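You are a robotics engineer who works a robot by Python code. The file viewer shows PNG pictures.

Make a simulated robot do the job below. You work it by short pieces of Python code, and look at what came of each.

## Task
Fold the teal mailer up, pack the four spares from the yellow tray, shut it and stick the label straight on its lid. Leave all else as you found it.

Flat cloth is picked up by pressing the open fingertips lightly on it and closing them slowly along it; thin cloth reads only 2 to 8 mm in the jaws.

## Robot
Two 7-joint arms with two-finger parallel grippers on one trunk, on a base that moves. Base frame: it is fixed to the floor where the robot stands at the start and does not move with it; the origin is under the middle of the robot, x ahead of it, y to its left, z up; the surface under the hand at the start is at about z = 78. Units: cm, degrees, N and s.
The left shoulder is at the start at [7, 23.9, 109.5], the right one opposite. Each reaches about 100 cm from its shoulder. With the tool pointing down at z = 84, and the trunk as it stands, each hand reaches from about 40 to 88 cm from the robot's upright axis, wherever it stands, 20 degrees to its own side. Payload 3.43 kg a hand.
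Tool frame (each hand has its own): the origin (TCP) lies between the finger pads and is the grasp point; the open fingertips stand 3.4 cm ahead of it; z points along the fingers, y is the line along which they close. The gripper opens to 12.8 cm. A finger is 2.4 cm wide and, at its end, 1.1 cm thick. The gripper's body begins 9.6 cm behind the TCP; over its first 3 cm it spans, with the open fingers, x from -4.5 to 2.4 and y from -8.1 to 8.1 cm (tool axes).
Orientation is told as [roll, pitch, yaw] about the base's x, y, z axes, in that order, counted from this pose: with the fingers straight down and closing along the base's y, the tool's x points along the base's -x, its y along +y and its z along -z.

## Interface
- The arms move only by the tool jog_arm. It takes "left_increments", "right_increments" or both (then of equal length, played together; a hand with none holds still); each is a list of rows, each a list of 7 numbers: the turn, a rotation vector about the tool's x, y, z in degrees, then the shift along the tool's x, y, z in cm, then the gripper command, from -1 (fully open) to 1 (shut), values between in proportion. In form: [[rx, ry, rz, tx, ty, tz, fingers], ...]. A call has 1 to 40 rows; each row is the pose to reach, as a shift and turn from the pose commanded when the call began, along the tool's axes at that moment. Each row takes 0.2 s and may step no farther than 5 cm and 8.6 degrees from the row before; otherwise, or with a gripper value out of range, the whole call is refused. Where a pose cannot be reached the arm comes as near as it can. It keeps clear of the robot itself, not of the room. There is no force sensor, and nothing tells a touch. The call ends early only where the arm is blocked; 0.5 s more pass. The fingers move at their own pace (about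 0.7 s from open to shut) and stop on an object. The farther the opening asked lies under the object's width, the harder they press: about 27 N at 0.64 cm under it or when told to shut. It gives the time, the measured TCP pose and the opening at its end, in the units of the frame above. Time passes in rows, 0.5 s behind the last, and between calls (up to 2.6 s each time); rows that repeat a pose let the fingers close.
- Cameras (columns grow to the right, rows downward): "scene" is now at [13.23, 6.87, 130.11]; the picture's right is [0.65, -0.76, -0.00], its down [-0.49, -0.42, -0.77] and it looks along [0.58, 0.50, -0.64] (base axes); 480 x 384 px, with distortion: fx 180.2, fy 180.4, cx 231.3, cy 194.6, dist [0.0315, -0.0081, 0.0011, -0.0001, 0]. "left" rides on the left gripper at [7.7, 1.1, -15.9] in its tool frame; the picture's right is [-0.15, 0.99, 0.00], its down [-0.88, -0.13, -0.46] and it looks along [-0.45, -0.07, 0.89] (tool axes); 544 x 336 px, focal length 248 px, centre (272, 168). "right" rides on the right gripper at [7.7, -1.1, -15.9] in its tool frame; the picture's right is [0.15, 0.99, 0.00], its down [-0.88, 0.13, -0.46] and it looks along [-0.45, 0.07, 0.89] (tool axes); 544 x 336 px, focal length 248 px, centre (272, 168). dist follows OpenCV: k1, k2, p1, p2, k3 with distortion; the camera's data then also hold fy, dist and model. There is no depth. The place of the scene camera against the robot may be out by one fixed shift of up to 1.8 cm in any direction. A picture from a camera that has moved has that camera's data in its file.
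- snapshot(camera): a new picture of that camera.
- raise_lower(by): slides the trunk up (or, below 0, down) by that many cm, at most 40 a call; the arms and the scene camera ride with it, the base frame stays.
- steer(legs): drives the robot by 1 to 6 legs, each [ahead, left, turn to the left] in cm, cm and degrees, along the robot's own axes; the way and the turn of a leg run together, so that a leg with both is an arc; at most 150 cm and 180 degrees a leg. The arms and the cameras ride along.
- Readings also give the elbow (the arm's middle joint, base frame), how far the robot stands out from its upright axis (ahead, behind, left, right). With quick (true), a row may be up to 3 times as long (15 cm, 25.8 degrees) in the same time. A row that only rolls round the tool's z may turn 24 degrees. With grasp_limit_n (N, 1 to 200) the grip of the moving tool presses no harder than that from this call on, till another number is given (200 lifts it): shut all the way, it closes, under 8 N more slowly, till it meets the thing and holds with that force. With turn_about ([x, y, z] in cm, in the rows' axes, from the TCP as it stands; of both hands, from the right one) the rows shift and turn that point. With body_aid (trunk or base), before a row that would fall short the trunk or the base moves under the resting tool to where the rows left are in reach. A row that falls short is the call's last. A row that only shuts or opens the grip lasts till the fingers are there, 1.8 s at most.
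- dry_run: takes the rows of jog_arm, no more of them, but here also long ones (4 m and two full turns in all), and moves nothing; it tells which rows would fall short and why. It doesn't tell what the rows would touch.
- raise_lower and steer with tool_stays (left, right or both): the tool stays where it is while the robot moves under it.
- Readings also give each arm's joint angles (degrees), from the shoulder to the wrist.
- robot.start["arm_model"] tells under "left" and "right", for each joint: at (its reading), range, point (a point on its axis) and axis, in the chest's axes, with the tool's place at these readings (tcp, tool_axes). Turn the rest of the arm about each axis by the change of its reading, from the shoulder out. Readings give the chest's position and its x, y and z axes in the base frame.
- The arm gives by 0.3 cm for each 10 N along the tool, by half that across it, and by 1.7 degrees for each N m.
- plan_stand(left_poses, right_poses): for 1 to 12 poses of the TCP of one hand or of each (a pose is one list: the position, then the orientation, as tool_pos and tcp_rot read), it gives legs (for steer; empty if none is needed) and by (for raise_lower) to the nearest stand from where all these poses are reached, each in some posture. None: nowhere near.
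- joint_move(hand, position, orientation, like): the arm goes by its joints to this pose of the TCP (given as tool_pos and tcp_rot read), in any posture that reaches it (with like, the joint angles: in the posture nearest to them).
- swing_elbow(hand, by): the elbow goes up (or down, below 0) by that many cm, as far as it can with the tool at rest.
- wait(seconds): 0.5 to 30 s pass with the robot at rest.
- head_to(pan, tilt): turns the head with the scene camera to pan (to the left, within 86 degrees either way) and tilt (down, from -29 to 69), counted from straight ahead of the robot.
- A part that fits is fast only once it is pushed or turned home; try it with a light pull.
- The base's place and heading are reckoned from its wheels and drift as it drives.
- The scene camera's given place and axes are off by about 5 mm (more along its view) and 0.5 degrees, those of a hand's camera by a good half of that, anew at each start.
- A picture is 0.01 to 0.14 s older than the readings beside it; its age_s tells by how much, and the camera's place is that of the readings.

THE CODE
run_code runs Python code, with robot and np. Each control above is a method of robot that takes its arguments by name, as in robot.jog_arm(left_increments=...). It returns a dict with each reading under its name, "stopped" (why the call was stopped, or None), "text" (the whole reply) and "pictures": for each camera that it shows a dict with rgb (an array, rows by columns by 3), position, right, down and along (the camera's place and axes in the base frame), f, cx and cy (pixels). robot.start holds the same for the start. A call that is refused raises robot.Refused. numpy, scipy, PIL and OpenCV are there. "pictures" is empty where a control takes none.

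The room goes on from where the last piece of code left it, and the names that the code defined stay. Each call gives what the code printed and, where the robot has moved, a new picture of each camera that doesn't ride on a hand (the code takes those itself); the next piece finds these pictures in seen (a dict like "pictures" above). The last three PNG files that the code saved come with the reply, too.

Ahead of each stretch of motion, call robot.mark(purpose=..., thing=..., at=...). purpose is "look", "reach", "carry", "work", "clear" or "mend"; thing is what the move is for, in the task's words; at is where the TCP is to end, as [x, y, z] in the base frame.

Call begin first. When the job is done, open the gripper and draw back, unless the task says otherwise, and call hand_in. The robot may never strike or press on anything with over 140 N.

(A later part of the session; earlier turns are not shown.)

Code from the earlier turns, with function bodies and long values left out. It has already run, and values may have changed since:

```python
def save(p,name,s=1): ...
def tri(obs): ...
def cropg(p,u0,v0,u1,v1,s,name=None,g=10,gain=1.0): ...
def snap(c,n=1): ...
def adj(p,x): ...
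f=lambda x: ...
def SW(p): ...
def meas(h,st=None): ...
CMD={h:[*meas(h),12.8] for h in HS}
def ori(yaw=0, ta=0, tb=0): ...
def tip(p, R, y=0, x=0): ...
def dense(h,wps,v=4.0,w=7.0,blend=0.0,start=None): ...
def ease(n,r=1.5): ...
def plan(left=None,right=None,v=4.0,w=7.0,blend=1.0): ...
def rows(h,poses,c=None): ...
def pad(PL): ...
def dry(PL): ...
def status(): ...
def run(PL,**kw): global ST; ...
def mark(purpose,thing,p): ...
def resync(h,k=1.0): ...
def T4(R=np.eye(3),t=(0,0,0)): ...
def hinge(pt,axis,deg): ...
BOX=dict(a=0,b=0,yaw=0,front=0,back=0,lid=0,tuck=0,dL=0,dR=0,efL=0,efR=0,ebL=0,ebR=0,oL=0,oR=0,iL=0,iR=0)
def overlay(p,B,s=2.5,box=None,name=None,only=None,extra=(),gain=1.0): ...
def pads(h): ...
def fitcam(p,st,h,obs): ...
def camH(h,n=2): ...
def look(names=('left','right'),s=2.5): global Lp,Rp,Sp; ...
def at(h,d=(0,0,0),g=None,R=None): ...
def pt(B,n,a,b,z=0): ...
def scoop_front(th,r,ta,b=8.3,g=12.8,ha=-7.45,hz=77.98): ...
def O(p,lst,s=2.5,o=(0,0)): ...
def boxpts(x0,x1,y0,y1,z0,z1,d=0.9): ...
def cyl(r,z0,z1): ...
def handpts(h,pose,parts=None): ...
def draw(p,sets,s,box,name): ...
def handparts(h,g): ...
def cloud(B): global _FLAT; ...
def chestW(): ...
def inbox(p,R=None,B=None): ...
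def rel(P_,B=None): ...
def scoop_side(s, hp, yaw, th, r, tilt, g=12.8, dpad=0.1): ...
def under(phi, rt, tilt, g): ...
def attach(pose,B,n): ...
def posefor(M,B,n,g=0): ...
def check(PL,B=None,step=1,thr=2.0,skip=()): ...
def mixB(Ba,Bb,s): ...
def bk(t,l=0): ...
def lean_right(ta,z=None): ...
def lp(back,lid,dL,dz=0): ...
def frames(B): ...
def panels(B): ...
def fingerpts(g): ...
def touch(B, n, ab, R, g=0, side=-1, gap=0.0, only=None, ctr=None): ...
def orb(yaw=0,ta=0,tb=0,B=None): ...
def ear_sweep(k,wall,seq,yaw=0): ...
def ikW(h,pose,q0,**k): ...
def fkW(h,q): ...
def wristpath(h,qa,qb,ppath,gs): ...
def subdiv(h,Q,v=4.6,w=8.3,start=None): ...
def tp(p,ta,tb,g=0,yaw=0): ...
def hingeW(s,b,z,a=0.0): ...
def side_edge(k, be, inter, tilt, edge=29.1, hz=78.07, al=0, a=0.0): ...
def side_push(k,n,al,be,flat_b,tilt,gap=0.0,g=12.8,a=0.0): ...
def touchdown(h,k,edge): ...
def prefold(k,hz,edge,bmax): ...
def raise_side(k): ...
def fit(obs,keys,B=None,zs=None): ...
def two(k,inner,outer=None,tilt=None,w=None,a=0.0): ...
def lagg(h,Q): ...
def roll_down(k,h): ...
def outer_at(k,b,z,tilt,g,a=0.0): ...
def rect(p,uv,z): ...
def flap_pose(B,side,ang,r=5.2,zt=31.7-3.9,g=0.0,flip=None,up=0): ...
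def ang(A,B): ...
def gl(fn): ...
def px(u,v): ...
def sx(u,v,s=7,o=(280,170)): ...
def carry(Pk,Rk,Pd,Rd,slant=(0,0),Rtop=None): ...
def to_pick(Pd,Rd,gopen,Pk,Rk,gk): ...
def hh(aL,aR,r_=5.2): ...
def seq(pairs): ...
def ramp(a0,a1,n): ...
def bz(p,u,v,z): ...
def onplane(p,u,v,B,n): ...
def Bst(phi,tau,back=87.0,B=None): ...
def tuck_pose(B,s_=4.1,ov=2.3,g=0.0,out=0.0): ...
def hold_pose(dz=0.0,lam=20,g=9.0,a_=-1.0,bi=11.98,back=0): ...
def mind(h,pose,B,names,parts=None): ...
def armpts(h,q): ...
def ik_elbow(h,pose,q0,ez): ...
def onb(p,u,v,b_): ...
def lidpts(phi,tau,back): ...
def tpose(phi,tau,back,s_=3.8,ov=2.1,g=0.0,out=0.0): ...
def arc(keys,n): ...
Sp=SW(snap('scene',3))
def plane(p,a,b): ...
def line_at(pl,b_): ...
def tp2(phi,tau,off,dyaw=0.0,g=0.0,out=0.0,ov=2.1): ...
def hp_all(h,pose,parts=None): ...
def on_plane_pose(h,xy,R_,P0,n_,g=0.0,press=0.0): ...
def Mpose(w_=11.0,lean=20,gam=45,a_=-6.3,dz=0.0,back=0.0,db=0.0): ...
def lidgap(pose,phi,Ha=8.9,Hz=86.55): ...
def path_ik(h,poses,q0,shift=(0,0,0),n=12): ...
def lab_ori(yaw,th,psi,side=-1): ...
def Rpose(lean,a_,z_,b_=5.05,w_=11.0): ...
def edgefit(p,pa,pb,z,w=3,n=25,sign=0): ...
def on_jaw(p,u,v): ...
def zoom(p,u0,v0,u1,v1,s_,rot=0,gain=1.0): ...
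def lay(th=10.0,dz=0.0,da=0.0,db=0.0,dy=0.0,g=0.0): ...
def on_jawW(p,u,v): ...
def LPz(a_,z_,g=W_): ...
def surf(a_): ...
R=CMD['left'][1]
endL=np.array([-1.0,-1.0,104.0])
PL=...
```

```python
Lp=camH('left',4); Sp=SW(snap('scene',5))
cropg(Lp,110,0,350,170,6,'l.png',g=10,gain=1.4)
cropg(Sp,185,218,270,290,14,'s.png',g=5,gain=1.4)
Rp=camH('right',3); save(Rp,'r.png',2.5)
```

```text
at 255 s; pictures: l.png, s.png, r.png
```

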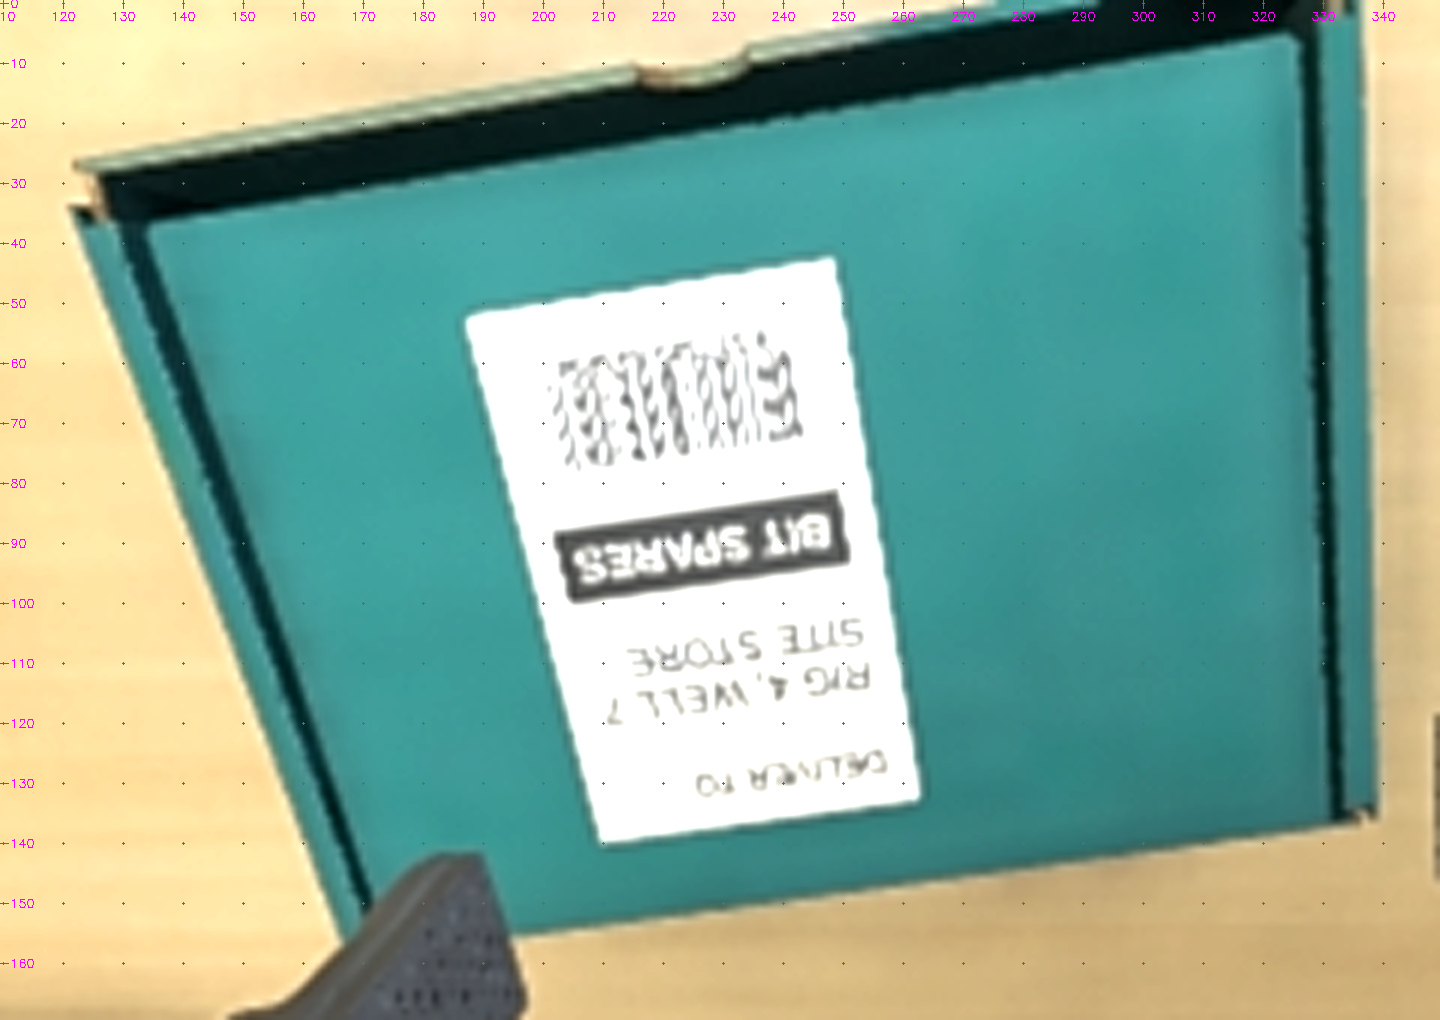

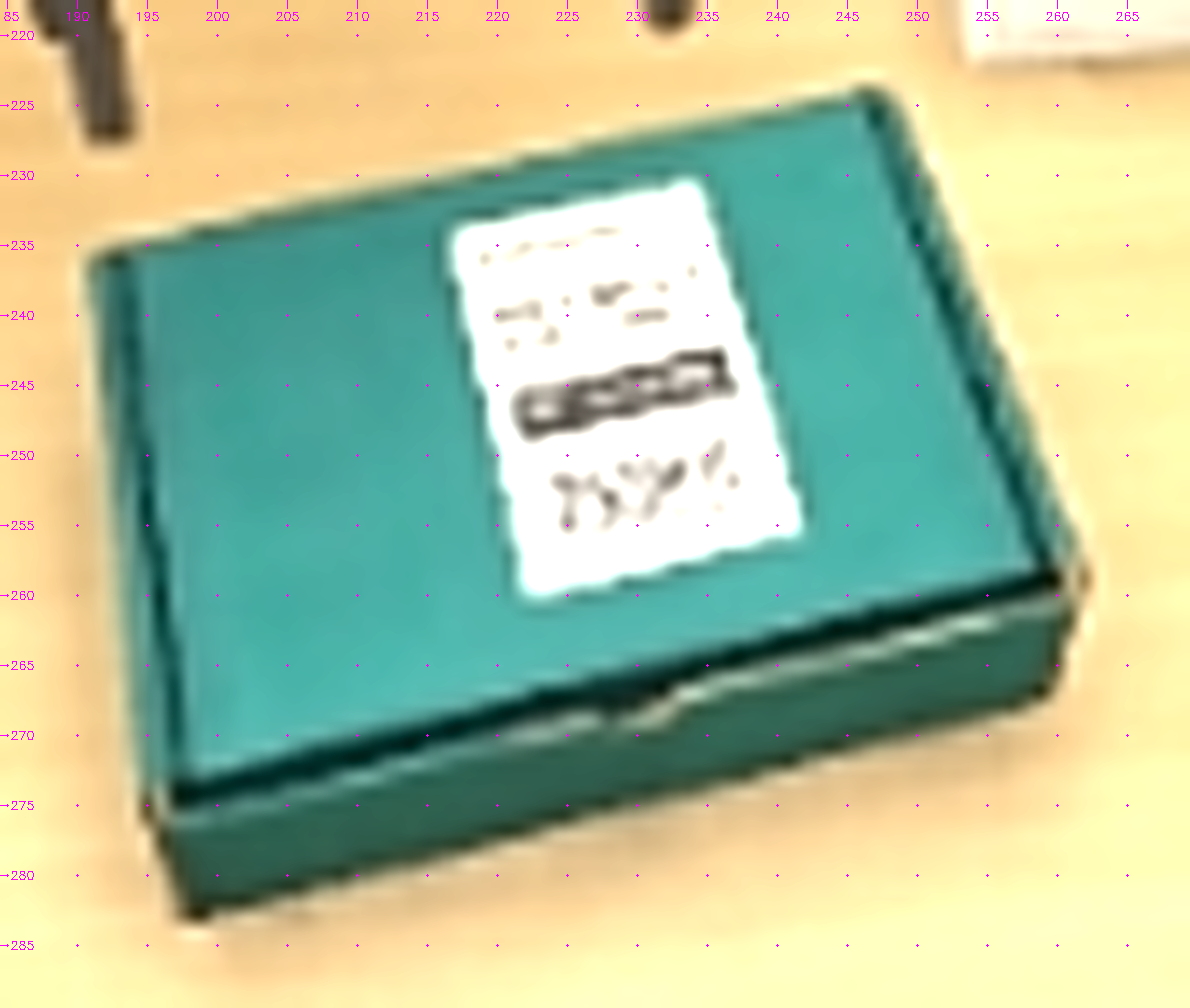

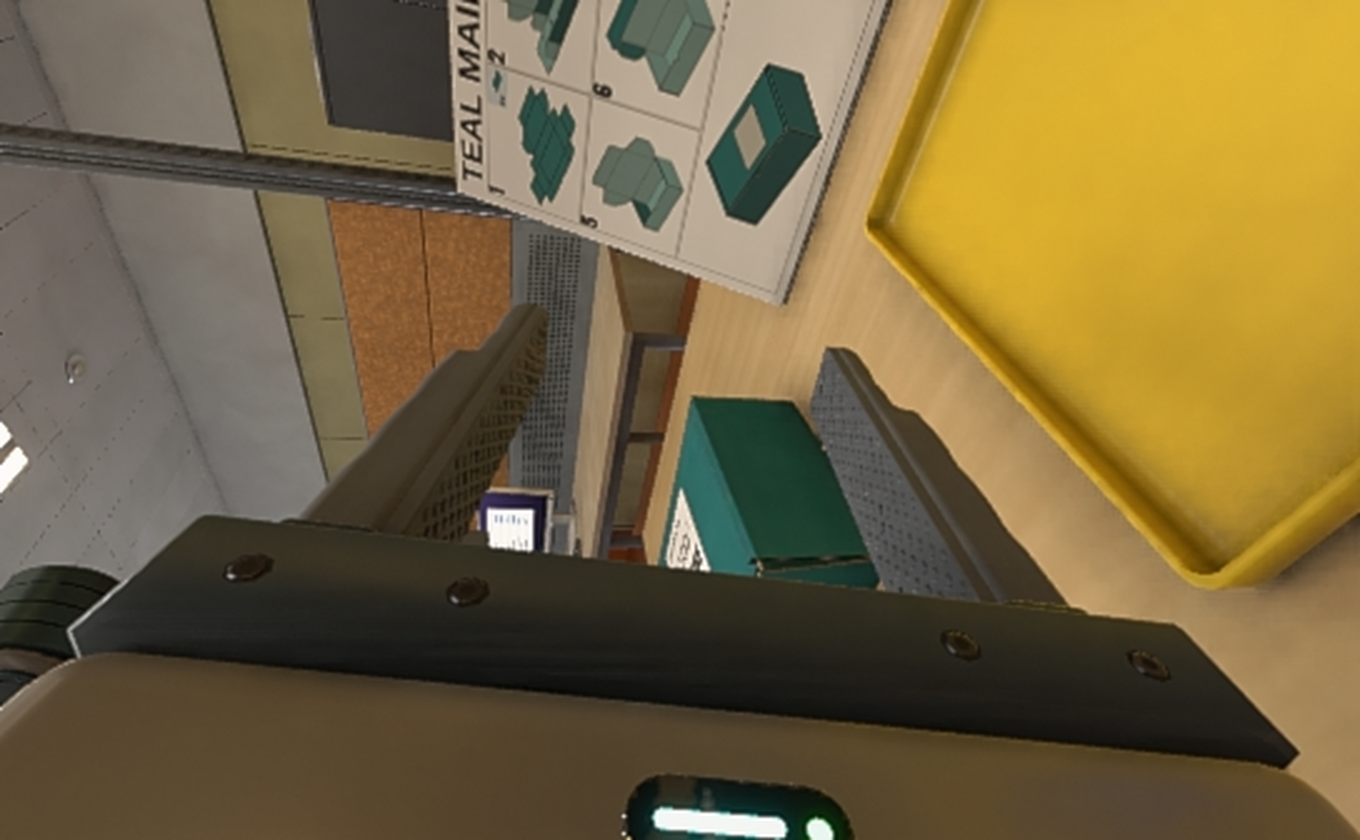

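```python
z=86.4
print('label R',edgefit(Lp,(188.5,57),(208,135),z,w=2.5))
print('label L',edgefit(Lp,(249.3,47),(262,128),z,w=2.5))
print('label near',edgefit(Lp,(192,51.5),(244,43.2),z,w=2.5))
print('label far',edgefit(Lp,(213,140),(259,133.3),z,w=2.5))
print('lid back',edgefit(Lp,(200,155.2),(325,137.2),z,w=2.5))
print('lid front',edgefit(Lp,(140,36.3),(318,5.6),z,w=2.5))
print('wall L outer',edgefit(Lp,(336.7,8),(339,128),z,w=2))
print('wall R outer',edgefit(Lp,(125,44),(165,152),z,w=2))
for n,a_,b_ in [('lab nearR',(187,52.3),(242,255.6)),('lab nearL',(248.7,42.3),(221.7,260.3)),('lab farR',(209.5,140.5),(234.3,230.2)),('lab farL',(263,132.7),(216.5,233.8)),
              ('lid nearR',(134,37.2),(258.3,258)),('lid nearL',(326,4.8),(198,273.2)),('front wall R top',(122,26.7),(261.2,260.3))]:
    X,r=tri([(Lp,*a_),(Sp,*b_)]); print(n,rel(X).round(2),r)
cropg(Rp,255,150,360,240,12,'r.png',g=10,gain=1.8)
```

```text
label R (array([ 0.38, -5.81, 86.4 ]), np.float64(6.31), 0.035)
label L (array([ 0.41,  1.9 , 86.4 ]), np.float64(6.74), 0.039)
label near (array([-5.04, -1.84, 86.4 ]), np.float64(6.89), 0.028)
label far (array([ 6.55, -2.05, 86.4 ]), np.float64(6.85), 0.045)
lid back (array([ 8.67,  1.42, 86.4 ]), np.float64(6.92), 0.044)
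lid front (array([-7.58,  0.02, 86.4 ]), np.float64(6.81), 0.027)
wall L outer (array([-0.31, 12.57, 86.4 ]), np.float64(6.9), 0.032)
wall R outer (array([ -0.26, -12.92,  86.4 ]), np.float64(6.92), 0.036)
lab nearR [-5.08 -6.16 84.79] [array([ 0.4, -0.1]), array([ 0.1, -0.1])]
lab nearL [-5.06  1.94 84.98] [array([ 0.6, -0.1]), array([ 0.2, -0.1])]
lab farR [ 7.16 -6.4  84.69] [array([ 0.4, -0.3]), array([ 0.1, -0.1])]
lab farL [ 7.02  1.71 85.04] [array([-0.4,  0.1]), array([-0.1,  0. ])]
lid nearR [ -7.71 -11.97  85.16] [array([ 0.9, -0.5]), array([ 0.2, -0.2])]
lid nearL [-7.67 11.49 85.21] [array([-1.2, -0.1]), array([-0.4, -0. ])]
front wall R top [ -8.98 -12.67  85.58] [array([ 1.5, -0.9]), array([ 0.4, -0.4])]
at 255 s; pictures: r.png
```

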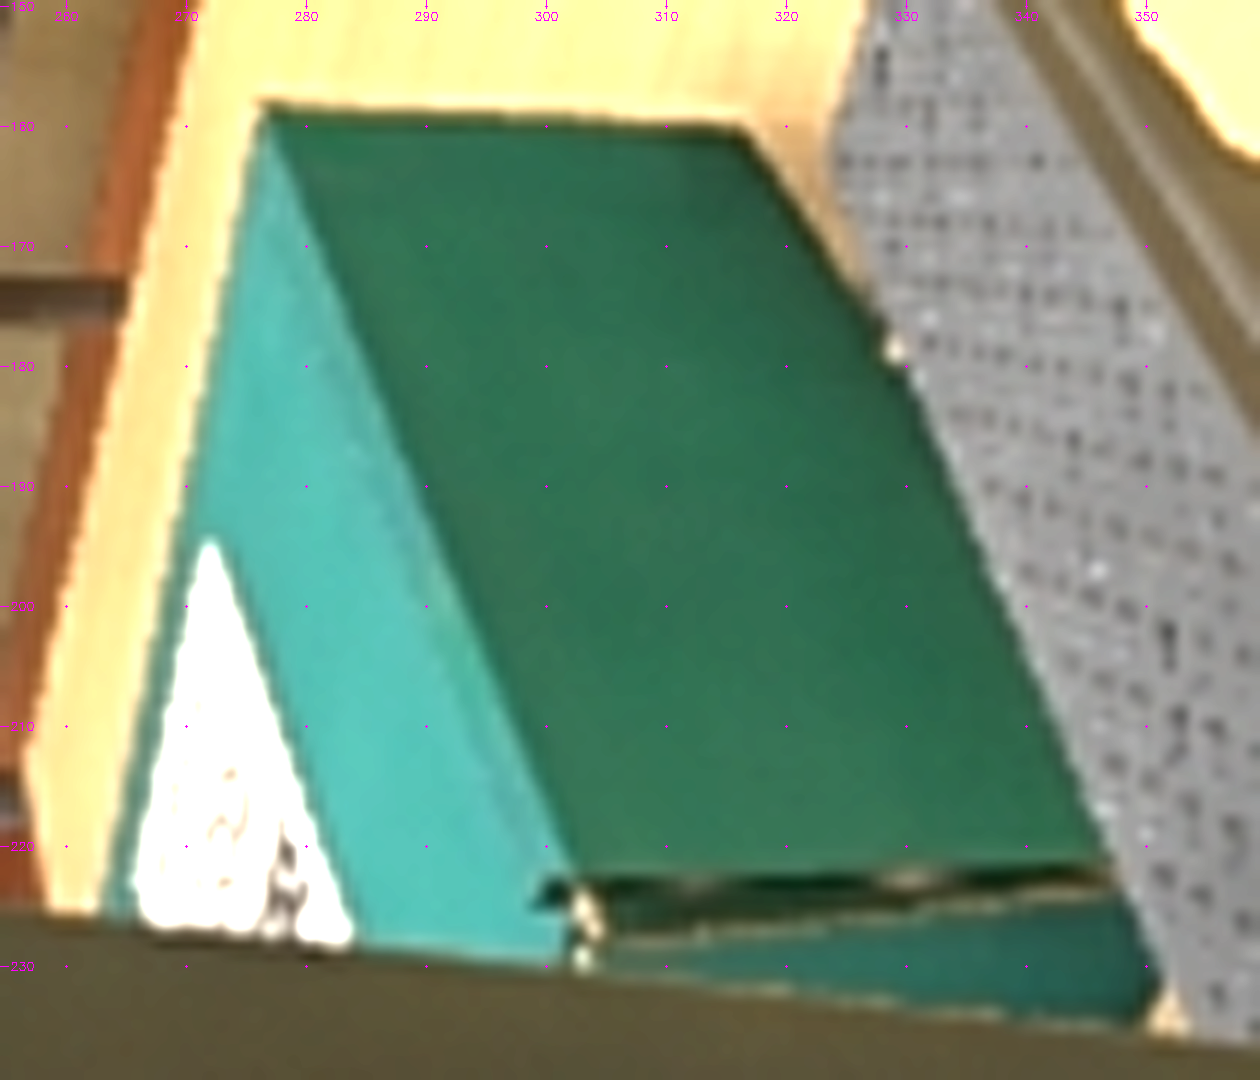

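Request:
hand_in()

```text
Handed in.
```

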